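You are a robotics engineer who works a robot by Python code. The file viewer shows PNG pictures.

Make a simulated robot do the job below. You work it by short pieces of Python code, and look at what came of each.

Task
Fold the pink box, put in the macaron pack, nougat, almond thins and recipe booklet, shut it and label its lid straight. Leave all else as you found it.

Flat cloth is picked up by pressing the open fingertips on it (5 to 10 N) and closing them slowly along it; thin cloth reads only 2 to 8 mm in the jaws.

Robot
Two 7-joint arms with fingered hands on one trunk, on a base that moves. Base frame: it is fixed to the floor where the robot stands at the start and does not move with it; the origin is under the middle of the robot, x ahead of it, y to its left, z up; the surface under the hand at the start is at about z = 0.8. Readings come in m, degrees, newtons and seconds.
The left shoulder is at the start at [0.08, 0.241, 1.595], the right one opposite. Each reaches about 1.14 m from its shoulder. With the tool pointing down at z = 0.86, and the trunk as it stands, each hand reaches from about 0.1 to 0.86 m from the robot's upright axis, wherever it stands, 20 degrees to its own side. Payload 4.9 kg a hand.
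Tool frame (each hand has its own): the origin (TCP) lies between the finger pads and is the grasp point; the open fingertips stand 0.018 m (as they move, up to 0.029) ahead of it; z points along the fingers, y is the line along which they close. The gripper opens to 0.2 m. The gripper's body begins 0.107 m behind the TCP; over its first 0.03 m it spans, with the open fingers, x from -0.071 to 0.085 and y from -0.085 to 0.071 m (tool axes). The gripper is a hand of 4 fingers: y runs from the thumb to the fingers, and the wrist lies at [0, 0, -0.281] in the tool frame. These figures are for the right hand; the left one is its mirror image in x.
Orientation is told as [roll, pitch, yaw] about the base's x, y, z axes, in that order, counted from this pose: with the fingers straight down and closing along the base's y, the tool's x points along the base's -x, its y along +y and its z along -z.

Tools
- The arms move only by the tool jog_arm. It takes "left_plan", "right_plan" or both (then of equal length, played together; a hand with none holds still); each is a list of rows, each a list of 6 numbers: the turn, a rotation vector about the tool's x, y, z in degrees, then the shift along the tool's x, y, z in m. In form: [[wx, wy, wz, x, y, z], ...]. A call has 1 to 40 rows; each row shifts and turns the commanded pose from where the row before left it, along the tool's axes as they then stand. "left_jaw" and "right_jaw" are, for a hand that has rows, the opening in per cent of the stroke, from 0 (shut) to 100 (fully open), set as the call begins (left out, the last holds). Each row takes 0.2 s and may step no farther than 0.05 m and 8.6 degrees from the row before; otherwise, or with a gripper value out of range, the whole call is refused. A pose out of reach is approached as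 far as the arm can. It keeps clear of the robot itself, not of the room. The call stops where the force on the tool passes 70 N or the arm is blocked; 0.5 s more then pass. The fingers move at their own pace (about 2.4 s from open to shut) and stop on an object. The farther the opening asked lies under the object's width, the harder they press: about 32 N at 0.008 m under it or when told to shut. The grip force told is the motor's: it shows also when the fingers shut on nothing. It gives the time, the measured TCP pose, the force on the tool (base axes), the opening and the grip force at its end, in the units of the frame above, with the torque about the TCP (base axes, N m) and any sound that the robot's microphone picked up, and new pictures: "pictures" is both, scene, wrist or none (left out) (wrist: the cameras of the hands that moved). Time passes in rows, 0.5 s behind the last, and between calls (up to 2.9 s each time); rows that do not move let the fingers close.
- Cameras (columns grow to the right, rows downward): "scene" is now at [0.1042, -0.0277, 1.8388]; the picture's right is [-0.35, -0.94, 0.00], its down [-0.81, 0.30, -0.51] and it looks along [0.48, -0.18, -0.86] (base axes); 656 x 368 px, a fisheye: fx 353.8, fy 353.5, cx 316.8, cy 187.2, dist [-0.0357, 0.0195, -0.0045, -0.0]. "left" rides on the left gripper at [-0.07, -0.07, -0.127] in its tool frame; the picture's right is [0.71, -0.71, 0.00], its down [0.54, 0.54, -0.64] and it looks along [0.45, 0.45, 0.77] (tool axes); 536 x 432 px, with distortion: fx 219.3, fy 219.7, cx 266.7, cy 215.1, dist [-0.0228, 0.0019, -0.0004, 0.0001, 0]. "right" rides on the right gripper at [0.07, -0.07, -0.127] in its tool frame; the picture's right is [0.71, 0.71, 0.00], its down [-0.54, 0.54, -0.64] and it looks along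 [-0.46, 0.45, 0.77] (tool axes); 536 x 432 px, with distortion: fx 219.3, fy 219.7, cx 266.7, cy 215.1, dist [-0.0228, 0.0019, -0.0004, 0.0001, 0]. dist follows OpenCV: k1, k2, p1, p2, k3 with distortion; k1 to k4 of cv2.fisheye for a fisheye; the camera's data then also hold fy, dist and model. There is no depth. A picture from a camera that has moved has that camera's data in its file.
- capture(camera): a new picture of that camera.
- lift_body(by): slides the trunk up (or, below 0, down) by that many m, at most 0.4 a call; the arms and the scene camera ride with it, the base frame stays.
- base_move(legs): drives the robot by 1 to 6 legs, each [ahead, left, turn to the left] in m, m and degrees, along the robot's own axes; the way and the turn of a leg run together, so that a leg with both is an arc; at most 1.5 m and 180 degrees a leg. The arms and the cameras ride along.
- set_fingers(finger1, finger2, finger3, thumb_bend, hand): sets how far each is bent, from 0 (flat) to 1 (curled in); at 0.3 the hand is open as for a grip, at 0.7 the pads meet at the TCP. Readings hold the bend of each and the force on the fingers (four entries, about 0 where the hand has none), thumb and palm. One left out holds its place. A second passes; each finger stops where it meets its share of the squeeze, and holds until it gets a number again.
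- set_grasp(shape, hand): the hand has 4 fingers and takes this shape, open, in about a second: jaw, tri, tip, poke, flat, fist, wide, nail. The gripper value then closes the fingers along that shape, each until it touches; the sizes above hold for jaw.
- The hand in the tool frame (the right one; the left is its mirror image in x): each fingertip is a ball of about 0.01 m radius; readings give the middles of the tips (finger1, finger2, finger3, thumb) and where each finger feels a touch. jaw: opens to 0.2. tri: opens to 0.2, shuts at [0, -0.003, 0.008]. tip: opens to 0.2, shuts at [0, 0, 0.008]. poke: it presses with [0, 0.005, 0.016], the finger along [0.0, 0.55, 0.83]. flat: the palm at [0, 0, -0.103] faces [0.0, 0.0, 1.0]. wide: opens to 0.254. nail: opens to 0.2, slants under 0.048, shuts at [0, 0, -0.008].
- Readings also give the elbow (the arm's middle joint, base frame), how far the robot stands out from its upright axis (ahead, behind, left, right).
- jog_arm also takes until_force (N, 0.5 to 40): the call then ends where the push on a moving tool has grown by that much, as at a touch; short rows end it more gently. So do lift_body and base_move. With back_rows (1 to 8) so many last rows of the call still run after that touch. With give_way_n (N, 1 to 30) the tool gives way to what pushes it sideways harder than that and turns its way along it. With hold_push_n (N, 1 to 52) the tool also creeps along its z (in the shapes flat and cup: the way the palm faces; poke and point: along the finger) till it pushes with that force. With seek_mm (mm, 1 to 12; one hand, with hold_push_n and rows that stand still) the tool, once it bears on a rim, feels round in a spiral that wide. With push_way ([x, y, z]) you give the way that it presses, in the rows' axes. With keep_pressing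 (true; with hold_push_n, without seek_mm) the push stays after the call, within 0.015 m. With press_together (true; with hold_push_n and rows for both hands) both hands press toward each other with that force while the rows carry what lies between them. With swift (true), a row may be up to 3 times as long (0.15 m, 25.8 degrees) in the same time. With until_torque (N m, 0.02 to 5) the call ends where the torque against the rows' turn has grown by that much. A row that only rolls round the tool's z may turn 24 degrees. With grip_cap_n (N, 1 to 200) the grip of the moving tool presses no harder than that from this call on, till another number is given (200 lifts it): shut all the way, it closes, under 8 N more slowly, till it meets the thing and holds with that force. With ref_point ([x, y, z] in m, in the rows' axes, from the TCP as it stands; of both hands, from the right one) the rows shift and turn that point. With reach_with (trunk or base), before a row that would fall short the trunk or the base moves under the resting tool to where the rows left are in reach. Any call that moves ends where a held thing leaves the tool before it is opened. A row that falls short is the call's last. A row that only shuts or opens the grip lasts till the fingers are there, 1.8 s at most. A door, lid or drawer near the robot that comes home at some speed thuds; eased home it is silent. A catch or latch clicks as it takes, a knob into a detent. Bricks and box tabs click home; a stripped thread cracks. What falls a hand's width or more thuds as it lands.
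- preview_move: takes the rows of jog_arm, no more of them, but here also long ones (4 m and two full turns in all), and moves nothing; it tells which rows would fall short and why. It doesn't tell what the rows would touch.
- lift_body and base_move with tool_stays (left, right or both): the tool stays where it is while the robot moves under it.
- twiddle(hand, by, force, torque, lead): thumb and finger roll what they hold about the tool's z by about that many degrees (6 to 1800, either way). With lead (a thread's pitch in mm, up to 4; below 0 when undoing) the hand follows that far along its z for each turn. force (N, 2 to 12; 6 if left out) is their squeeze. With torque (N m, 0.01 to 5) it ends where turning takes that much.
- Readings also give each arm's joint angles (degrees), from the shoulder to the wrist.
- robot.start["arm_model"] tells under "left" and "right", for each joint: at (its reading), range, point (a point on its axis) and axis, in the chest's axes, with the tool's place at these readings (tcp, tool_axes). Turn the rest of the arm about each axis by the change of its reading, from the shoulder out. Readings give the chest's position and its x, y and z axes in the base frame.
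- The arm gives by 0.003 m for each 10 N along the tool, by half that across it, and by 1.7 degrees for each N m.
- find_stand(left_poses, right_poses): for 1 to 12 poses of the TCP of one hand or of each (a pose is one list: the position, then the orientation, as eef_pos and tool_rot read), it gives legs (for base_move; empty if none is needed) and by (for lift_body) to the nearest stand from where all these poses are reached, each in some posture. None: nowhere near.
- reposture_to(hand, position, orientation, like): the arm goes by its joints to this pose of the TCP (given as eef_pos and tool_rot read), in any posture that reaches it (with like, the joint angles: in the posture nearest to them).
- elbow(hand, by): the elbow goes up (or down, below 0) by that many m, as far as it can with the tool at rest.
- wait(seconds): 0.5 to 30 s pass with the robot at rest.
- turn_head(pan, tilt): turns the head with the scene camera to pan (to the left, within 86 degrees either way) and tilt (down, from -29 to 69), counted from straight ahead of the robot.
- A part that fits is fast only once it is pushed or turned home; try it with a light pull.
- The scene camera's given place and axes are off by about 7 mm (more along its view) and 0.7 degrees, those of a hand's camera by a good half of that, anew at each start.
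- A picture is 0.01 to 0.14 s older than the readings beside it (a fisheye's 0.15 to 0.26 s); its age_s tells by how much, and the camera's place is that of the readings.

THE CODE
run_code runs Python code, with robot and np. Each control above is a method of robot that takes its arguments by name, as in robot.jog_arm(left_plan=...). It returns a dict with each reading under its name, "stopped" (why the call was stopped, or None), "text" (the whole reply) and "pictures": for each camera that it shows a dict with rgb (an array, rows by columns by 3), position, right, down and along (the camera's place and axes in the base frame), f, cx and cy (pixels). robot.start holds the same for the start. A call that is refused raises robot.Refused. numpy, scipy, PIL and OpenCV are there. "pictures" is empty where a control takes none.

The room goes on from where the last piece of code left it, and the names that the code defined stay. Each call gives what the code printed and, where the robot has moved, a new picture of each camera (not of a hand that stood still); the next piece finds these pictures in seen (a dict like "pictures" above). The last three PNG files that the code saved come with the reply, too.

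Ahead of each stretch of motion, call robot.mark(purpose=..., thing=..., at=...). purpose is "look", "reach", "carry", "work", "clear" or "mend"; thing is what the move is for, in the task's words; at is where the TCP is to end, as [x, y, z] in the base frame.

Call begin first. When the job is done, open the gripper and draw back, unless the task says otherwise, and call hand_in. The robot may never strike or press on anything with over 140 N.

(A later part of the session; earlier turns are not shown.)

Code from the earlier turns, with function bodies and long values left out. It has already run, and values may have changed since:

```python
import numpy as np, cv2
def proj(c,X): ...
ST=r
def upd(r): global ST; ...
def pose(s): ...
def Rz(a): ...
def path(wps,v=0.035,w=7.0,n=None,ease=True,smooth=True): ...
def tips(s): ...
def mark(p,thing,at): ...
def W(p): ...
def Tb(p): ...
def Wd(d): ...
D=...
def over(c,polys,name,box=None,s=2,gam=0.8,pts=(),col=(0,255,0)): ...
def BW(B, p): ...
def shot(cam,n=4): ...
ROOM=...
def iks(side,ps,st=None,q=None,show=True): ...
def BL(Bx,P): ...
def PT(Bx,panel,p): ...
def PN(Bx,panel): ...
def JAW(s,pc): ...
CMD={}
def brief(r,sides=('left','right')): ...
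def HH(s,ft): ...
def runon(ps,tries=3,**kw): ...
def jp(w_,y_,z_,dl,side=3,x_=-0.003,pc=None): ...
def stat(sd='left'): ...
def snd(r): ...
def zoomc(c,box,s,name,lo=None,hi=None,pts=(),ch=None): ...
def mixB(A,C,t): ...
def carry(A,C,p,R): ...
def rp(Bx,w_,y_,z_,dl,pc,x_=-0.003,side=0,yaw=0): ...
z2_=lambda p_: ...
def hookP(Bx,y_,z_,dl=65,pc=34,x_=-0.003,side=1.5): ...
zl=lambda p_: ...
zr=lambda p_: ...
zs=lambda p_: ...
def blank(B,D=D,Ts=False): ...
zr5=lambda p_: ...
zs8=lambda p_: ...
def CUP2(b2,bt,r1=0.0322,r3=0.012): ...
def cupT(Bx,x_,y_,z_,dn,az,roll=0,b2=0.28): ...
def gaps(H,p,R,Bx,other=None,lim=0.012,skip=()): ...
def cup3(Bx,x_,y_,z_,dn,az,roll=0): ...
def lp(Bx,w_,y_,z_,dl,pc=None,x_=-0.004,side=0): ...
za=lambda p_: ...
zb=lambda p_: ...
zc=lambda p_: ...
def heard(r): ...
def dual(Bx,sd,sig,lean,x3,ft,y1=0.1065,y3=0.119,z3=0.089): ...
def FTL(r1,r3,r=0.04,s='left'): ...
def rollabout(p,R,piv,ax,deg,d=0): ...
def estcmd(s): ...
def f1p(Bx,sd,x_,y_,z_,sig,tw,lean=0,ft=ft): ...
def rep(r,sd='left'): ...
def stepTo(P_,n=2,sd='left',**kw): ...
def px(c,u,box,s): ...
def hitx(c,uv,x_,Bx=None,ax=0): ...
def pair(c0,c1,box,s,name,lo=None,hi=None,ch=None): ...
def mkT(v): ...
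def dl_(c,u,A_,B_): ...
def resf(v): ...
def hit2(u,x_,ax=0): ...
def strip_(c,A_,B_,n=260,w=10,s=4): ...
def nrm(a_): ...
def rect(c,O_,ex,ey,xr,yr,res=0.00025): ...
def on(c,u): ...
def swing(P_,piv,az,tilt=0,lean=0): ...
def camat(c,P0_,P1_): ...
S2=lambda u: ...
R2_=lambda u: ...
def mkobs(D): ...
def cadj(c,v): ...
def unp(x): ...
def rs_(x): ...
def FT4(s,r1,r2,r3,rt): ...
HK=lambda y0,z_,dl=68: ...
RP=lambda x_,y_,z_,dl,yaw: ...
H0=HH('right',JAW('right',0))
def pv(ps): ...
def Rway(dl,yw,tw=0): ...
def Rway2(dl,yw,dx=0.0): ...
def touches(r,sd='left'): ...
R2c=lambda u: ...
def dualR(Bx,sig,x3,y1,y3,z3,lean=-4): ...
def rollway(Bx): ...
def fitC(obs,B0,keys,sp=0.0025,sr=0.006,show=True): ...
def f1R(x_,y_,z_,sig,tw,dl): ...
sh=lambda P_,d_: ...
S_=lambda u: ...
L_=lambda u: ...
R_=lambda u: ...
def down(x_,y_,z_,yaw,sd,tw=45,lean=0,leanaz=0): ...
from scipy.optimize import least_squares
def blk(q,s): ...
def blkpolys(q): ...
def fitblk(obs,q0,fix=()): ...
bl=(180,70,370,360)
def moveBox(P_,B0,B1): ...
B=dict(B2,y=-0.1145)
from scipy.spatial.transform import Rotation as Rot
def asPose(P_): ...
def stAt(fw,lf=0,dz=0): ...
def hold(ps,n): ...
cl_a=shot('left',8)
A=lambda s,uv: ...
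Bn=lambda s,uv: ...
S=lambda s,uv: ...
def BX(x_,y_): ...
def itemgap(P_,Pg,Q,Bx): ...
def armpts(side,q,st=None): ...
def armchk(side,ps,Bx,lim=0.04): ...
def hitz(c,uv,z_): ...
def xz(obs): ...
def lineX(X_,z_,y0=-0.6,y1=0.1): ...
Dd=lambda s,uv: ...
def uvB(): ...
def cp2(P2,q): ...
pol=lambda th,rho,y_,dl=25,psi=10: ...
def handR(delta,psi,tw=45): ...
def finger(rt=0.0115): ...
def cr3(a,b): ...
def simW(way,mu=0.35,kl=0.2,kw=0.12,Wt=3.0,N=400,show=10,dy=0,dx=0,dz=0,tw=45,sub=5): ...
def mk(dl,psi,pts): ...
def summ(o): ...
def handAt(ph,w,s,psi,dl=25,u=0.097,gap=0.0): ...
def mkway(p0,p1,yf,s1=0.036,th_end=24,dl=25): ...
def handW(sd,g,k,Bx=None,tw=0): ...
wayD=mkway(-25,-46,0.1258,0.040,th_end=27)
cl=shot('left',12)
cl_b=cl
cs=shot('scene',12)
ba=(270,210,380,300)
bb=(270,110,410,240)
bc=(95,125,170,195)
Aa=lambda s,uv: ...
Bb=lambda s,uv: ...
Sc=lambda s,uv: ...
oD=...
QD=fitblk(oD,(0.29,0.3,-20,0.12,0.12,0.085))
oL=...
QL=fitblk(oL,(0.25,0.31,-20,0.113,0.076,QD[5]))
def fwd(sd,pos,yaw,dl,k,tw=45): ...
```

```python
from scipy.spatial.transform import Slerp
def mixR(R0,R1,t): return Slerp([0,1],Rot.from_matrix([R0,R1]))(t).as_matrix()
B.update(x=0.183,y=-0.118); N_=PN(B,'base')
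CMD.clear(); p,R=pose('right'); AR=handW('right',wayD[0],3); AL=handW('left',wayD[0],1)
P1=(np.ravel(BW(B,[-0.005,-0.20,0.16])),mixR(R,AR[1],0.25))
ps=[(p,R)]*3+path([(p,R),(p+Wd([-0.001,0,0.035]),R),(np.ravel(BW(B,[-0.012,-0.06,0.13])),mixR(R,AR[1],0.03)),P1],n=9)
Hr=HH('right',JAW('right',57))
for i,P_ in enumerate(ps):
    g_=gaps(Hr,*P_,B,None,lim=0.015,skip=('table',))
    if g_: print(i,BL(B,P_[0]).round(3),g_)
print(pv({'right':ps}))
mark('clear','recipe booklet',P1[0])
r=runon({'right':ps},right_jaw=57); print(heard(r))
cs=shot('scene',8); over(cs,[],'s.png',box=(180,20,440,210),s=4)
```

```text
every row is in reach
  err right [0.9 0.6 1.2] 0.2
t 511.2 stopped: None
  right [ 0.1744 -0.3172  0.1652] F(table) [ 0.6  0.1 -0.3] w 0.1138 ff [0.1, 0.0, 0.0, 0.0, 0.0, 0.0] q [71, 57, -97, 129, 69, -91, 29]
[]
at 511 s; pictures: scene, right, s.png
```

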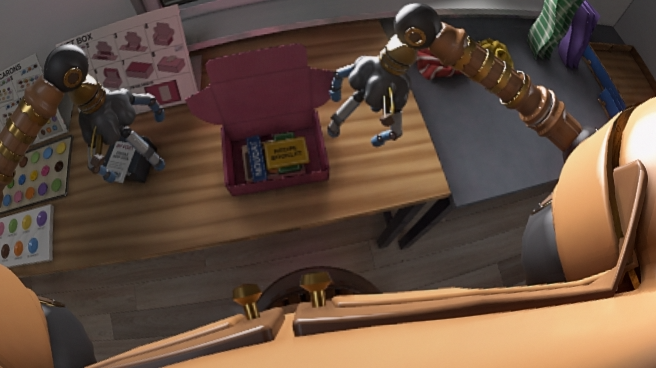

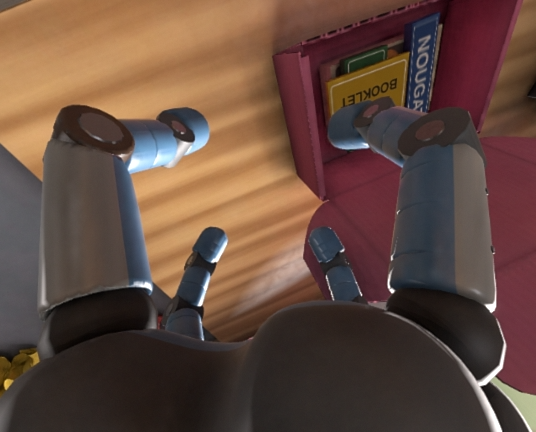

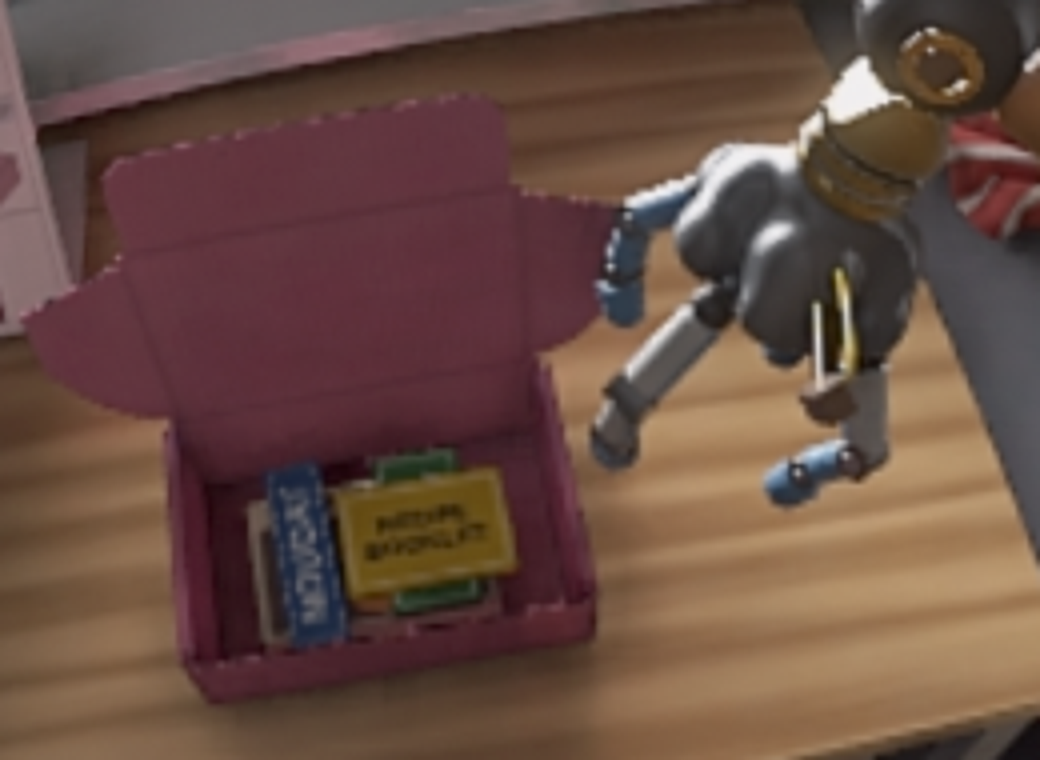

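```python
mark('reach','lid wings of the pink box',AR[0])
r=upd(robot.base_move(legs=[[-0.15,0,0]],tool_stays='both')); CMD.clear()
print(r['stopped'],ST['robot x, y, heading'],ST['chest position']); brief(r)
cs=shot('scene',8); cr=shot('right',8); cl=shot('left',8); PL=list(blank(B).values())
over(cs,PL,'s.png',box=(170,0,400,170),s=5); over(cr,PL,'r.png',box=(250,0,536,400),s=3); over(cl,PL,'l.png',box=(0,20,220,400),s=3)
```

```text
None [-0.0794, -0.0327, -11.9] [-0.072, -0.0335, 1.3954]
t 515.2 stopped: None
  left [0.1965 0.1886 0.2076] F(table) [-0.3  0.4 -0.7] w 0.1542 ff [0.0, 0.1, 0.0, 0.1, 0.0, 0.0] q [58, 72, -88, 103, 73, -96, -1]
  right [ 0.1712 -0.3166  0.1635] F(table) [-0.3 -0.6 -0.2] w 0.1138 ff [0.0, 0.0, 0.0, 0.1, 0.0, 0.0] q [55, 61, -87, 106, 74, -88, 19]
at 515 s; pictures: scene, s.png, r.png, l.png
```

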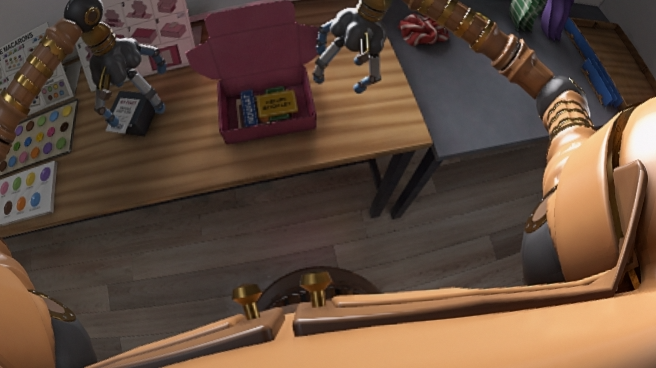

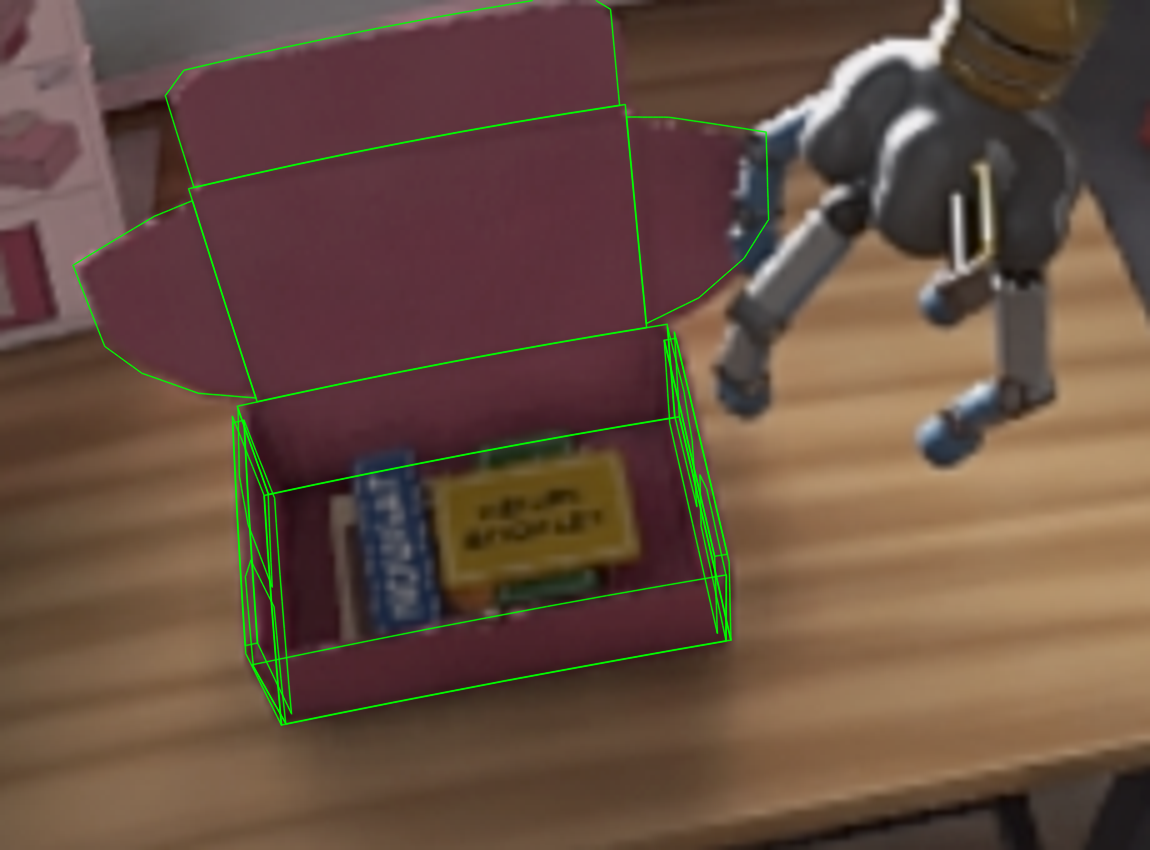

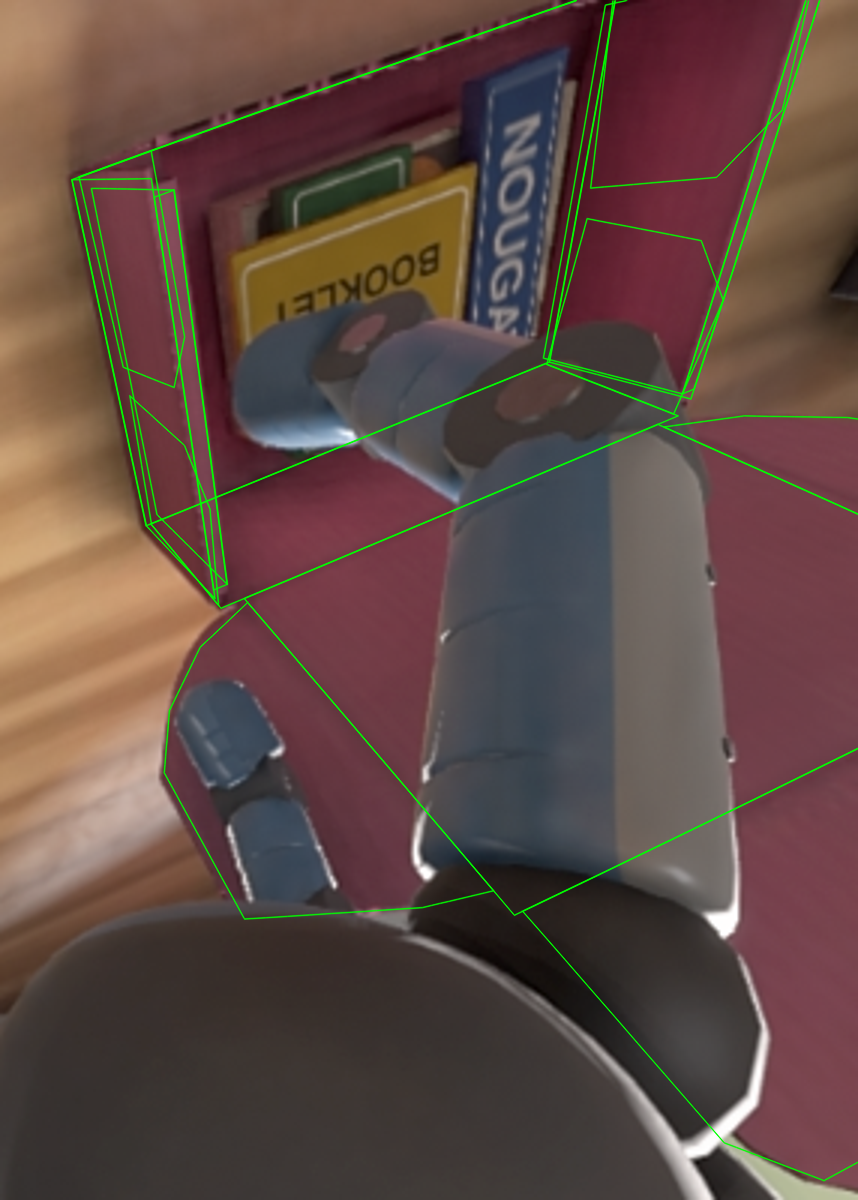

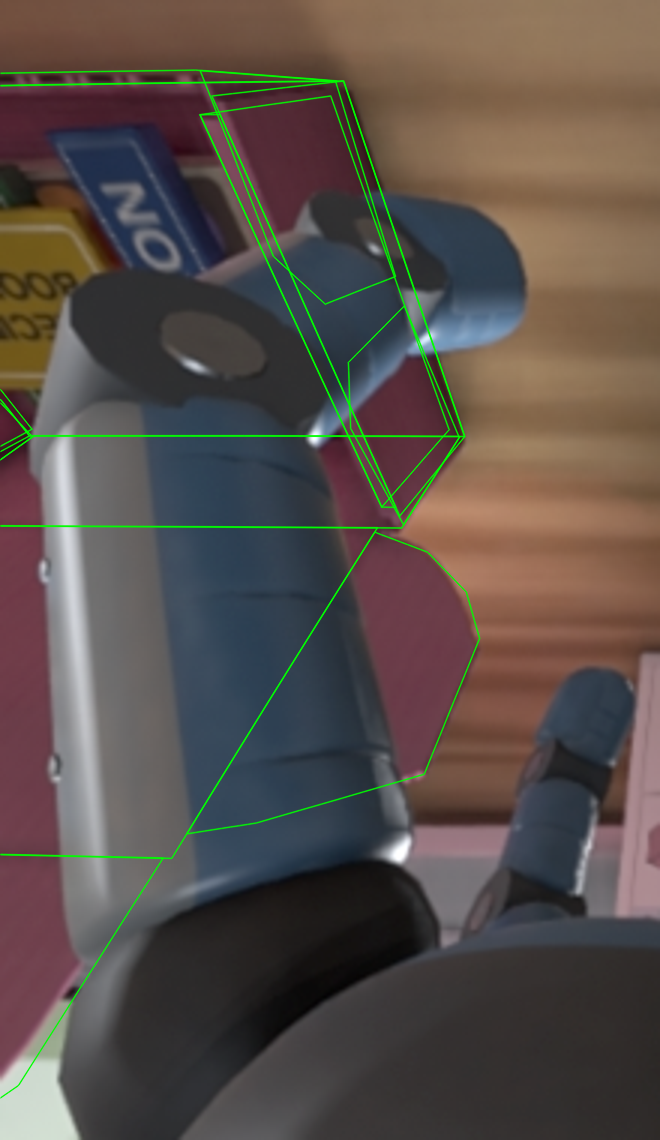

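```python
CMD.clear(); Pr=pose('right'); Pl=pose('left')
BRt=dict(B,y=B['y']-0.0015); BLf=dict(B)
AR=handW('right',wayD[0],3,BRt); AL=handW('left',wayD[0],1,BLf)
bw=lambda *q:np.ravel(BW(B,list(q)))
psR=path([Pr,(bw(0.045,-0.245,0.168),mixR(Pr[1],AR[1],0.45)),(bw(0.105,-0.238,0.17),mixR(Pr[1],AR[1],0.85)),AR],n=16)
psL=path([Pl,(bw(0.06,0.28,0.19),mixR(Pl[1],AL[1],0.45)),(bw(0.108,0.243,0.174),mixR(Pl[1],AL[1],0.85)),AL],n=16)
for i in range(16):
    f=(i+1)*0.2/3.6*100
    print(i,gaps(HH('left',JAW('left',max(0,76-f))),*psL[i],B,None,lim=0.025),'|',gaps(HH('right',JAW('right',max(0,57-f))),*psR[i],B,None,lim=0.025))
print(pv({'left':psL,'right':psR}))
def wingps(way,n): 
    return {'left':path([handW('left',g,1,BLf) for g in way],n=n),'right':path([handW('right',g,3,BRt) for g in way],n=n)}
w_=wingps(wayD,22)
print(pv({'left':psL+w_['left'],'right':psR+w_['right']}))
for i in range(0,22,3): print(i,gaps(H0,*w_['left'][i],dict(B,lid=-20),None,lim=0.03,skip=('wL','lid','tuck')))
```

```text
0 {} | {'wR:f2': 25}
1 {} | {}
2 {} | {}
3 {} | {}
4 {} | {}
5 {} | {}
6 {} | {}
7 {} | {}
8 {} | {}
9 {} | {}
10 {} | {}
11 {} | {}
12 {} | {}
13 {} | {}
14 {} | {}
15 {'wL:th': 22} | {'wR:th': 24}
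every row is in reach
every row is in reach
0 {}
3 {}
6 {}
9 {}
12 {}
15 {}
18 {}
21 {'eFL:f1': 28, 'eBL:f1': 28, 'oL:f1': 17, 'oL:f2': 27, 'oL:th': 26, 'tL:f1': 17, 'tL:f2': 27, 'tL:th': 26, 'iL:f1': 19, 'iL:f2': 29, 'iL:th': 26}
at 515 s; pictures: scene
```

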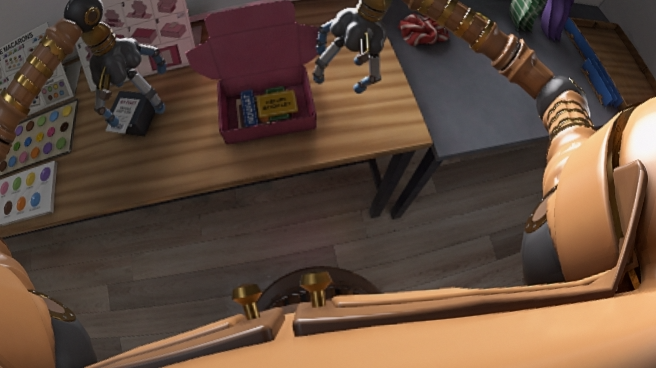

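```python
mark('reach','lid wings of the pink box',AR[0])
r=runon({'left':psL,'right':psR},left_jaw=0,right_jaw=0,grip_cap_n=20); print(heard(r))
for s in ('left','right'): print(s,BL(B,tips(s)).round(4).tolist(),np.round(ST[s+'_fingertips'],4).tolist())
cs=shot('scene',8); cr=shot('right',8); cl=shot('left',8)
over(cr,list(blank(BRt).values()),'r.png',s=2); over(cl,list(blank(BLf).values()),'l.png',s=2)
```

```text
err left [0.5 0.1 0.3] 0.1
  err right [-0.5  0.8 -0.1] 0.2
t 518.9 stopped: None
  left [0.3222 0.0931 0.1728] F(table) [-0.2  0.2 -0.3] w 0.0571 ff [0.0, 0.1, 0.0, 0.0, 0.1, 0.0] q [58, 42, -66, 80, 96, -66, 21]
  right [ 0.3115 -0.3357  0.1724] F(table) [-0.5 -0.4  0.3] w 0.0011 ff [0.0, 0.0, 0.0, 0.0, 0.1, 0.0] q [60, 39, -68, 85, 92, -63, 26]
[]
left [[0.1431, 0.1939, 0.1966], [0.1689, 0.2222, 0.1657], [0.1307, 0.2218, 0.1313], [0.1015, 0.1909, 0.1655]] [[-0.0345, -0.0007, 0.0083], [-0.0004, 0.0347, 0.0079], [0.0376, 0.0, 0.0082], [0.0, -0.0396, 0.0079]]
right [[0.139, -0.2019, 0.174], [0.1481, -0.2118, 0.1629], [0.1339, -0.2127, 0.1522], [0.1245, -0.2019, 0.1645]] [[0.011, -0.0004, 0.0103], [-0.0012, 0.0121, 0.0103], [-0.0138, -0.0004, 0.0087], [-0.0002, -0.0135, 0.0088]]
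at 523 s; pictures: scene, right, left, r.png, l.png
```

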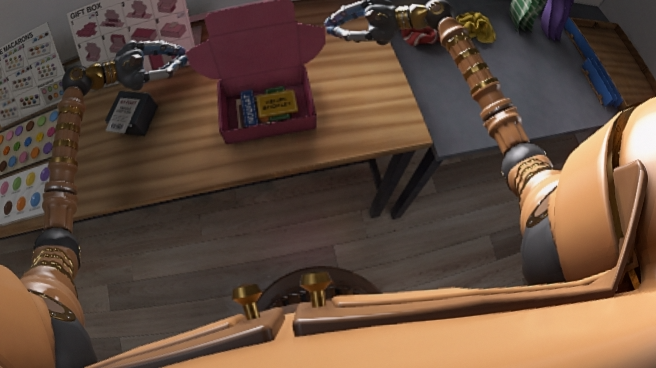

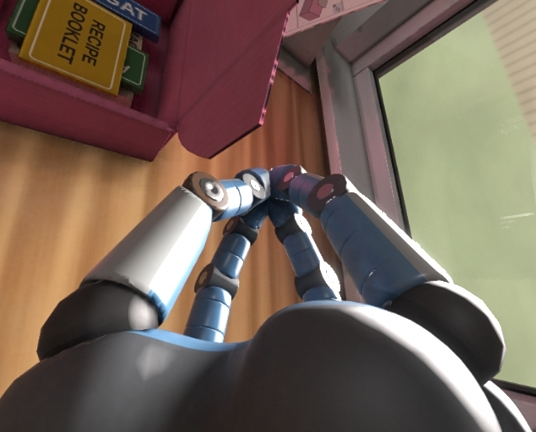

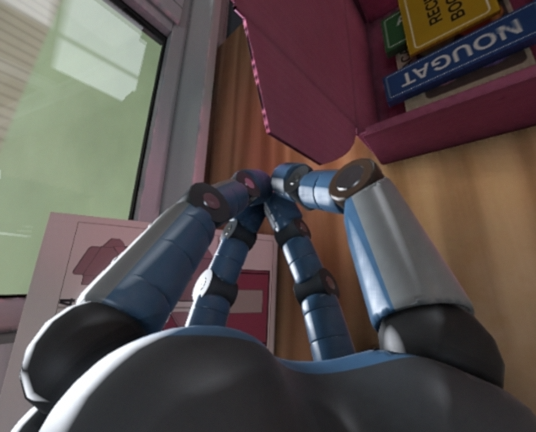

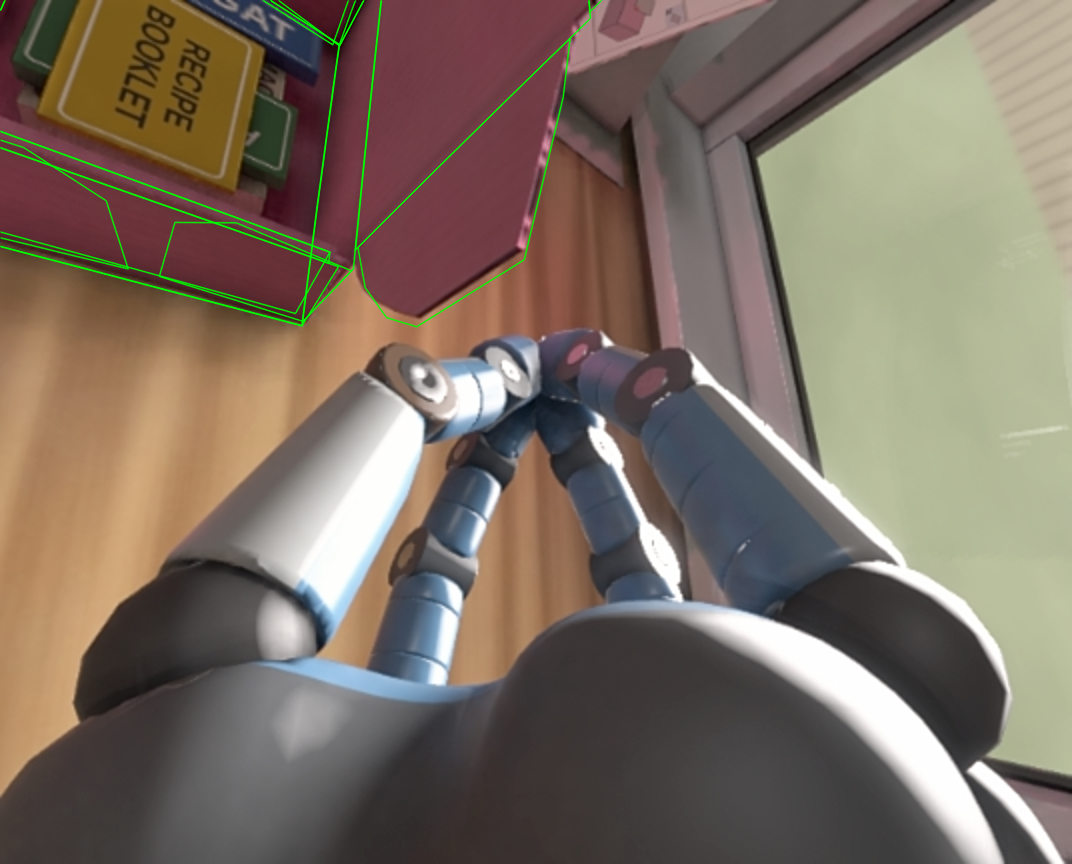

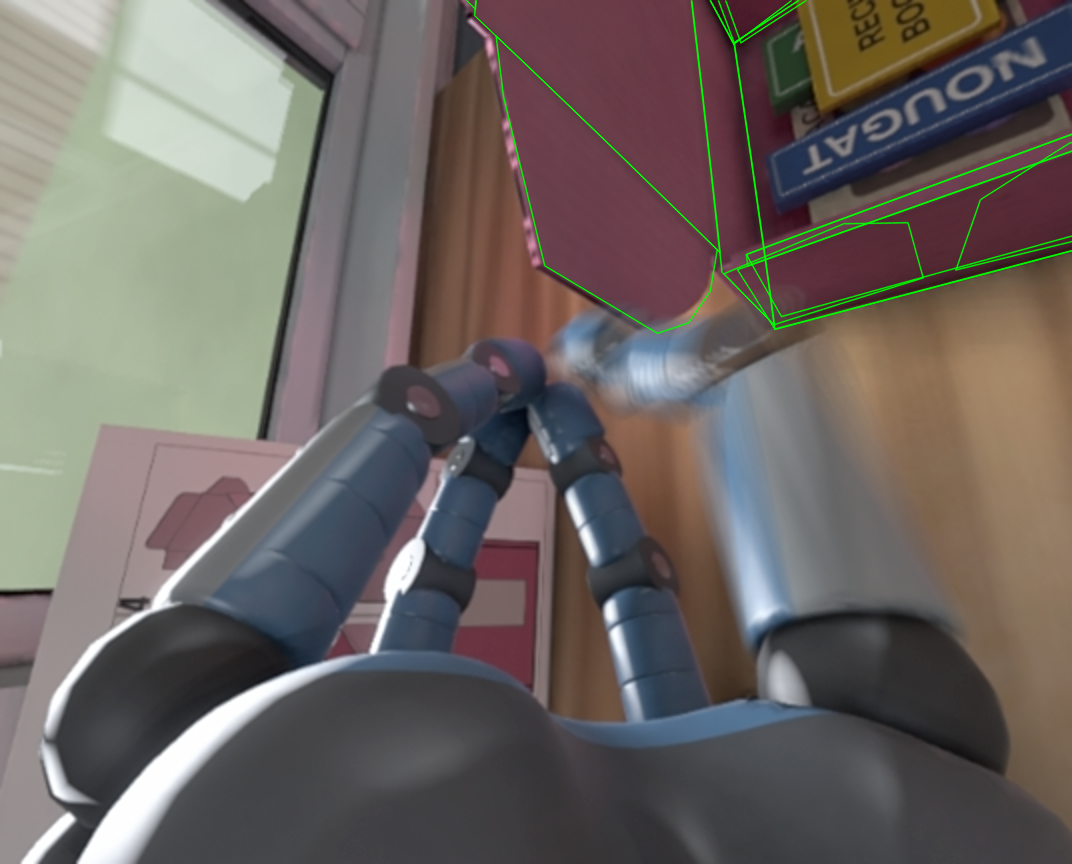

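```python
r=upd(robot.wait(0.5)); brief(r)
for s in ('left','right'): print(s,BL(B,tips(s)).round(4).tolist(),np.round(ST[s+'_fingertips'],4).tolist())
cr=shot('right',8); cl=shot('left',8); cs=shot('scene',8)
br=(60,0,330,190); bl=(210,0,480,190)
over(cr,[],'r.png',box=br,s=4,gam=0.55); over(cl,[],'l.png',box=bl,s=4,gam=0.55)
print(BL(B,PT(B,'wL',(D['a']+D['hb']+0.124,D['lb']+0.07))),BL(B,PT(B,'oL',(D['a'],D['bo']))),BL(B,PT(B,'oL',(D['a'],D['bo']+D['ho']))))
print(BL(B,blank(B)['oL']).round(4))
```

```text
Traceback (most recent call last):
  File "code344", line 1, in <module>
    r=upd(robot.wait(0.5)); brief(r)
          ~~~~~~~~~~^^^^^
TypeError: Robot.__getattr__.<locals>.call() takes 0 positional arguments but 1 was given
at 523 s; pictures: none, as the robot has not moved
```

```python
r=upd(robot.wait(seconds=0.5)); brief(r)
for s in ('left','right'): print(s,BL(B,tips(s)).round(4).tolist(),np.round(ST[s+'_fingertips'],4).tolist())
cr=shot('right',8); cl=shot('left',8); cs=shot('scene',8)
br=(60,0,330,190); bl=(210,0,480,190)
over(cr,[],'r.png',box=br,s=4,gam=0.55); over(cl,[],'l.png',box=bl,s=4,gam=0.55)
print(BL(B,PT(B,'wL',(D['a']+D['hb']+0.124,D['lb']+0.07))),BL(B,PT(B,'oL',(D['a'],D['bo']))),BL(B,PT(B,'oL',(D['a'],D['bo']+D['ho']))))
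print(BL(B,blank(B)['oL']).round(4))
```

```text
t 523.0 stopped: None
  left [0.3222 0.093  0.1726] F(table) [ 0.2 -0.3 -0.3] w 0.0 ff [0.0, 0.1, 0.0, 0.0, 0.0, 0.0] q [58, 42, -66, 80, 96, -66, 21]
  right [ 0.3116 -0.3357  0.1724] F(table) [ 0.1 -0.4 -0.3] w 0.0004 ff [0.0, 0.0, 0.0, 0.0, 0.0, 0.0] q [60, 39, -68, 85, 92, -63, 26]
left [[0.1388, 0.2015, 0.1721], [0.149, 0.2094, 0.1633], [0.1356, 0.2091, 0.1551], [0.1247, 0.1996, 0.1647]] [[-0.0088, -0.0013, 0.0105], [0.0004, 0.0113, 0.0117], [0.0101, -0.001, 0.0102], [-0.0002, -0.0149, 0.0098]]
right [[0.1398, -0.2036, 0.1727], [0.1454, -0.2106, 0.1625], [0.1353, -0.2107, 0.1547], [0.1299, -0.2037, 0.1647]] [[0.0093, 0.001, 0.0097], [-0.0016, 0.009, 0.0104], [-0.0105, -0.0001, 0.0098], [0.0002, -0.0079, 0.0092]]
Traceback (most recent call last):
  File "code345", line 6, in <module>
    print(BL(B,PT(B,'wL',(D['a']+D['hb']+0.124,D['lb']+0.07))),BL(B,PT(B,'oL',(D['a'],D['bo']))),BL(B,PT(B,'oL',(D['a'],D['bo']+D['ho']))))
               ~~^^^^^^^^^^^^^^^^^^^^^^^^^^^^^^^^^^^^^^^^^^^^
  File "code28", line 8, in PT
    T=blank(Bx,D,True)[1][panel]; return T[:3,:3]@np.asarray(p,float)+T[:3,3]
                                         ~~~~~~~~^~~~~~~~~~~~~~~~~~~~
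ValueError: matmul: Input operand 1 has a mismatch in its core dimension 0, with gufunc signature (n?,k),(k,m?)->(n?,m?) (size 2 is different from 3)
at 523 s; pictures: scene, left, r.png, l.png
```

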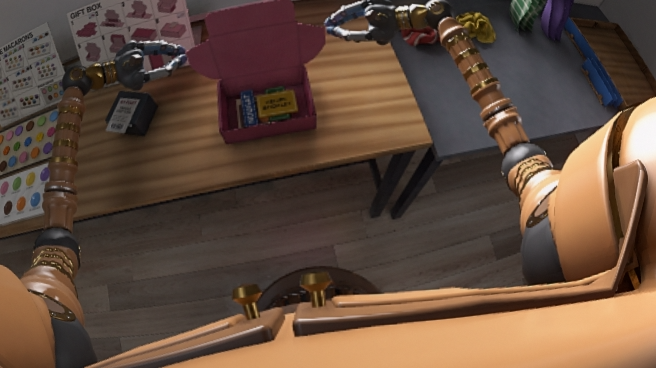

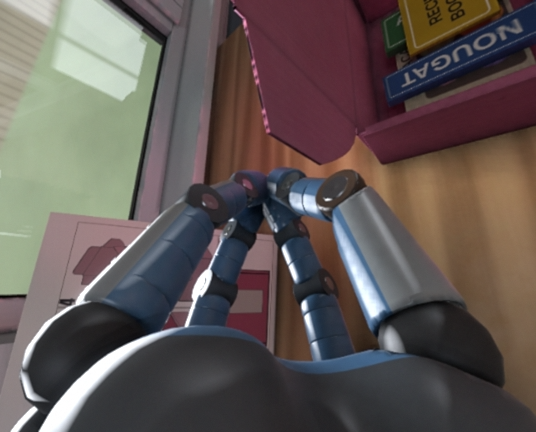

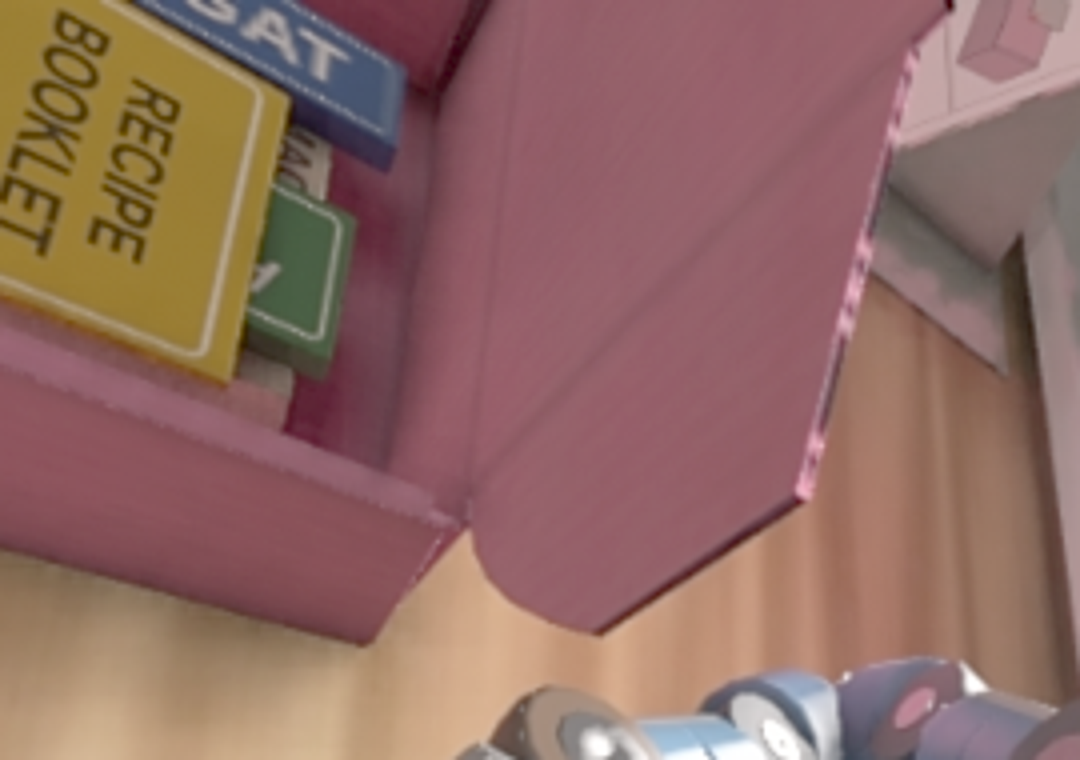

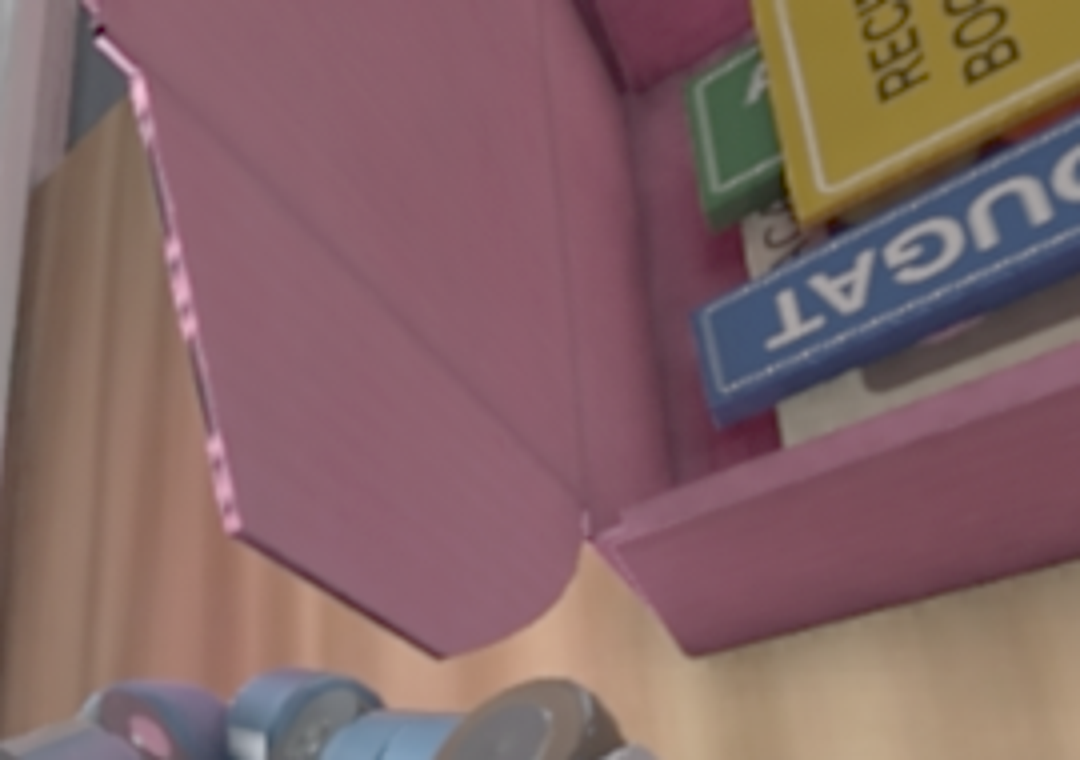

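```python
def fitV(c,items,B0,keys,show=True):
    "items: (function of the blank -> box-frame or world point, uv)"
    def res(v):
        Bx=dict(B0); [Bx.__setitem__(k,B0[k]+v[i]) for i,k in enumerate(keys)]; bl_=blank(Bx)
        return np.concatenate([np.array(proj(c,f(Bx,bl_))).ravel()-uv for f,uv in items])
    s=least_squares(res,np.zeros(len(keys)),x_scale=[0.002 if k in 'xyz' else 2 for k in keys]); Bx=dict(B0); [Bx.__setitem__(k,B0[k]+s.x[i]) for i,k in enumerate(keys)]
    if show: print({k:round(float(s.x[i]*(1000 if k in 'xyz' else 1)),1) for i,k in enumerate(keys)},res(s.x).round(1))
    return Bx
def itemsW(sd,c,box,uvs):
    S_='L' if sd=='left' else 'R'; sg=1 if sd=='left' else -1
    F_=[lambda Bx,b:b['w'+S_][4],lambda Bx,b:b['w'+S_][3],lambda Bx,b:np.ravel(BW(Bx,[0.0788,sg*0.1252,-0.001])),lambda Bx,b:np.ravel(BW(Bx,[0.0788,sg*0.1252,0.0775])),lambda Bx,b:b['w'+S_][0],lambda Bx,b:np.ravel(BW(Bx,[0.0776,-sg*0.1164,0.001])),lambda Bx,b:b['lid'][2 if sd=='left' else 1]]
    return [(f,px(c,uv,box,4)) for f,uv in zip(F_,uvs)]
iR_=itemsW('right',cr,br,[(803,499),(600,633),(368,643),(452,523),(474,478),(440,95),(948,5)])
iL_=itemsW('left',cl,bl,[(233,535),(443,658),(692,657),(598,538),(582,500),(628,92),(98,35)])
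for keys in (['x','y','z','lid'],['x','y','lid']):
    fr_=fitV(cr,iR_,B,keys); fl_=fitV(cl,iL_,B,keys)
```

```text
{'x': 1.2, 'y': 1.9, 'z': 1.4, 'lid': 0.8} [ 2.  -1.5 -0.5  0.5  0.1  0.6 -2.1  0.3  2.1  1.1 -0.3 -0.9 -1.5  0.5]
{'x': 5.2, 'y': -3.0, 'z': -0.5, 'lid': 0.6} [-0.8 -2.3  2.3  0.5 -0.1  0.6  3.6  0.8 -2.2 -0.3 -2.6  1.9 -0.8  0.6]
{'x': 1.7, 'y': 3.2, 'lid': 0.8} [ 1.3 -1.8 -0.5 -0.1  0.4  0.2 -1.9  0.1  2.3  1.  -0.1 -0.5 -2.5  1.8]
{'x': 5.0, 'y': -2.5, 'lid': 0.6} [-1.  -2.2  2.3  0.8 -0.   0.8  3.7  0.9 -2.1 -0.2 -2.5  1.8 -1.2  0.1]
at 523 s; pictures: none, as the robot has not moved
```

```python
BRt=dict(B,x=B['x']+0.002,y=B['y']+0.002); BLf=dict(B,x=B['x']+0.004,y=B['y']-0.002)
CMD.clear(); way1=[tuple(g) for g in wayD[:7]]; way1[6]=(way1[6][0],0.1275,*way1[6][2:])
ps={'left':path([pose('left')]+[handW('left',g,1,BLf) for g in way1[1:]],n=11),'right':path([pose('right')]+[handW('right',g,3,BRt) for g in way1[1:]],n=11)}
for P_ in ps['left']: print(BL(B,P_[0]).round(3),end=' ')
mark('work','lid wings, folded in',ps['right'][-1][0])
r=runon(ps); print(heard(r))
for s in ('left','right'): print(s,BL(B,tips(s)).round(4).tolist(),np.round(ST[s+'_fingertips'],4).tolist())
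cr=shot('right',6); cl=shot('left',6); cs=shot('scene',6)
over(cs,[],'s.png',box=(170,0,400,170),s=5); over(cr,[],'r.png',s=2,gam=0.6); over(cl,[],'l.png',s=2,gam=0.6)
```

```text
[0.134 0.205 0.169] [0.129 0.194 0.17 ] [0.115 0.19  0.171] [0.101 0.187 0.172] [0.09  0.179 0.172] [0.083 0.171 0.171] [0.077 0.163 0.17 ] [0.074 0.154 0.169] [0.073 0.146 0.168] [0.069 0.137 0.166] [0.065 0.131 0.166]   err left [1.3 2.1 0.2] 0.5
  err right [ 1.5 -3.7  2. ] 0.2
t 525.7 stopped: None
  left [0.2523 0.0132 0.17  ] F(table) [1.  5.  0.6] w 0.0 ff [0.1, 0.1, 0.0, 0.0, 0.0, 0.0] q [80, 19, -82, 110, 58, -57, 51]
  right [ 0.2445 -0.2536  0.1718] F(table) [-1.1 -4.1 -0.8] w 0.0004 ff [0.0, 0.0, 0.0, 0.0, 0.0, 0.0] q [81, 16, -86, 113, 51, -56, 55]
[]
left [[0.0755, 0.1258, 0.1693], [0.0816, 0.1348, 0.1614], [0.0707, 0.1304, 0.1546], [0.0649, 0.1202, 0.1628]] [[-0.0078, 0.0013, 0.009], [0.0002, 0.012, 0.0107], [0.0084, 0.0013, 0.0091], [-0.0003, -0.0101, 0.0082]]
right [[0.0744, -0.126, 0.1722], [0.0786, -0.1352, 0.1633], [0.0677, -0.131, 0.1541], [0.0652, -0.1226, 0.1641]] [[0.0093, 0.001, 0.0097], [-0.0002, 0.0105, 0.0104], [-0.0105, -0.0001, 0.0098], [0.0002, -0.0079, 0.0092]]
at 526 s; pictures: scene, right, left, s.png, r.png, l.png
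```

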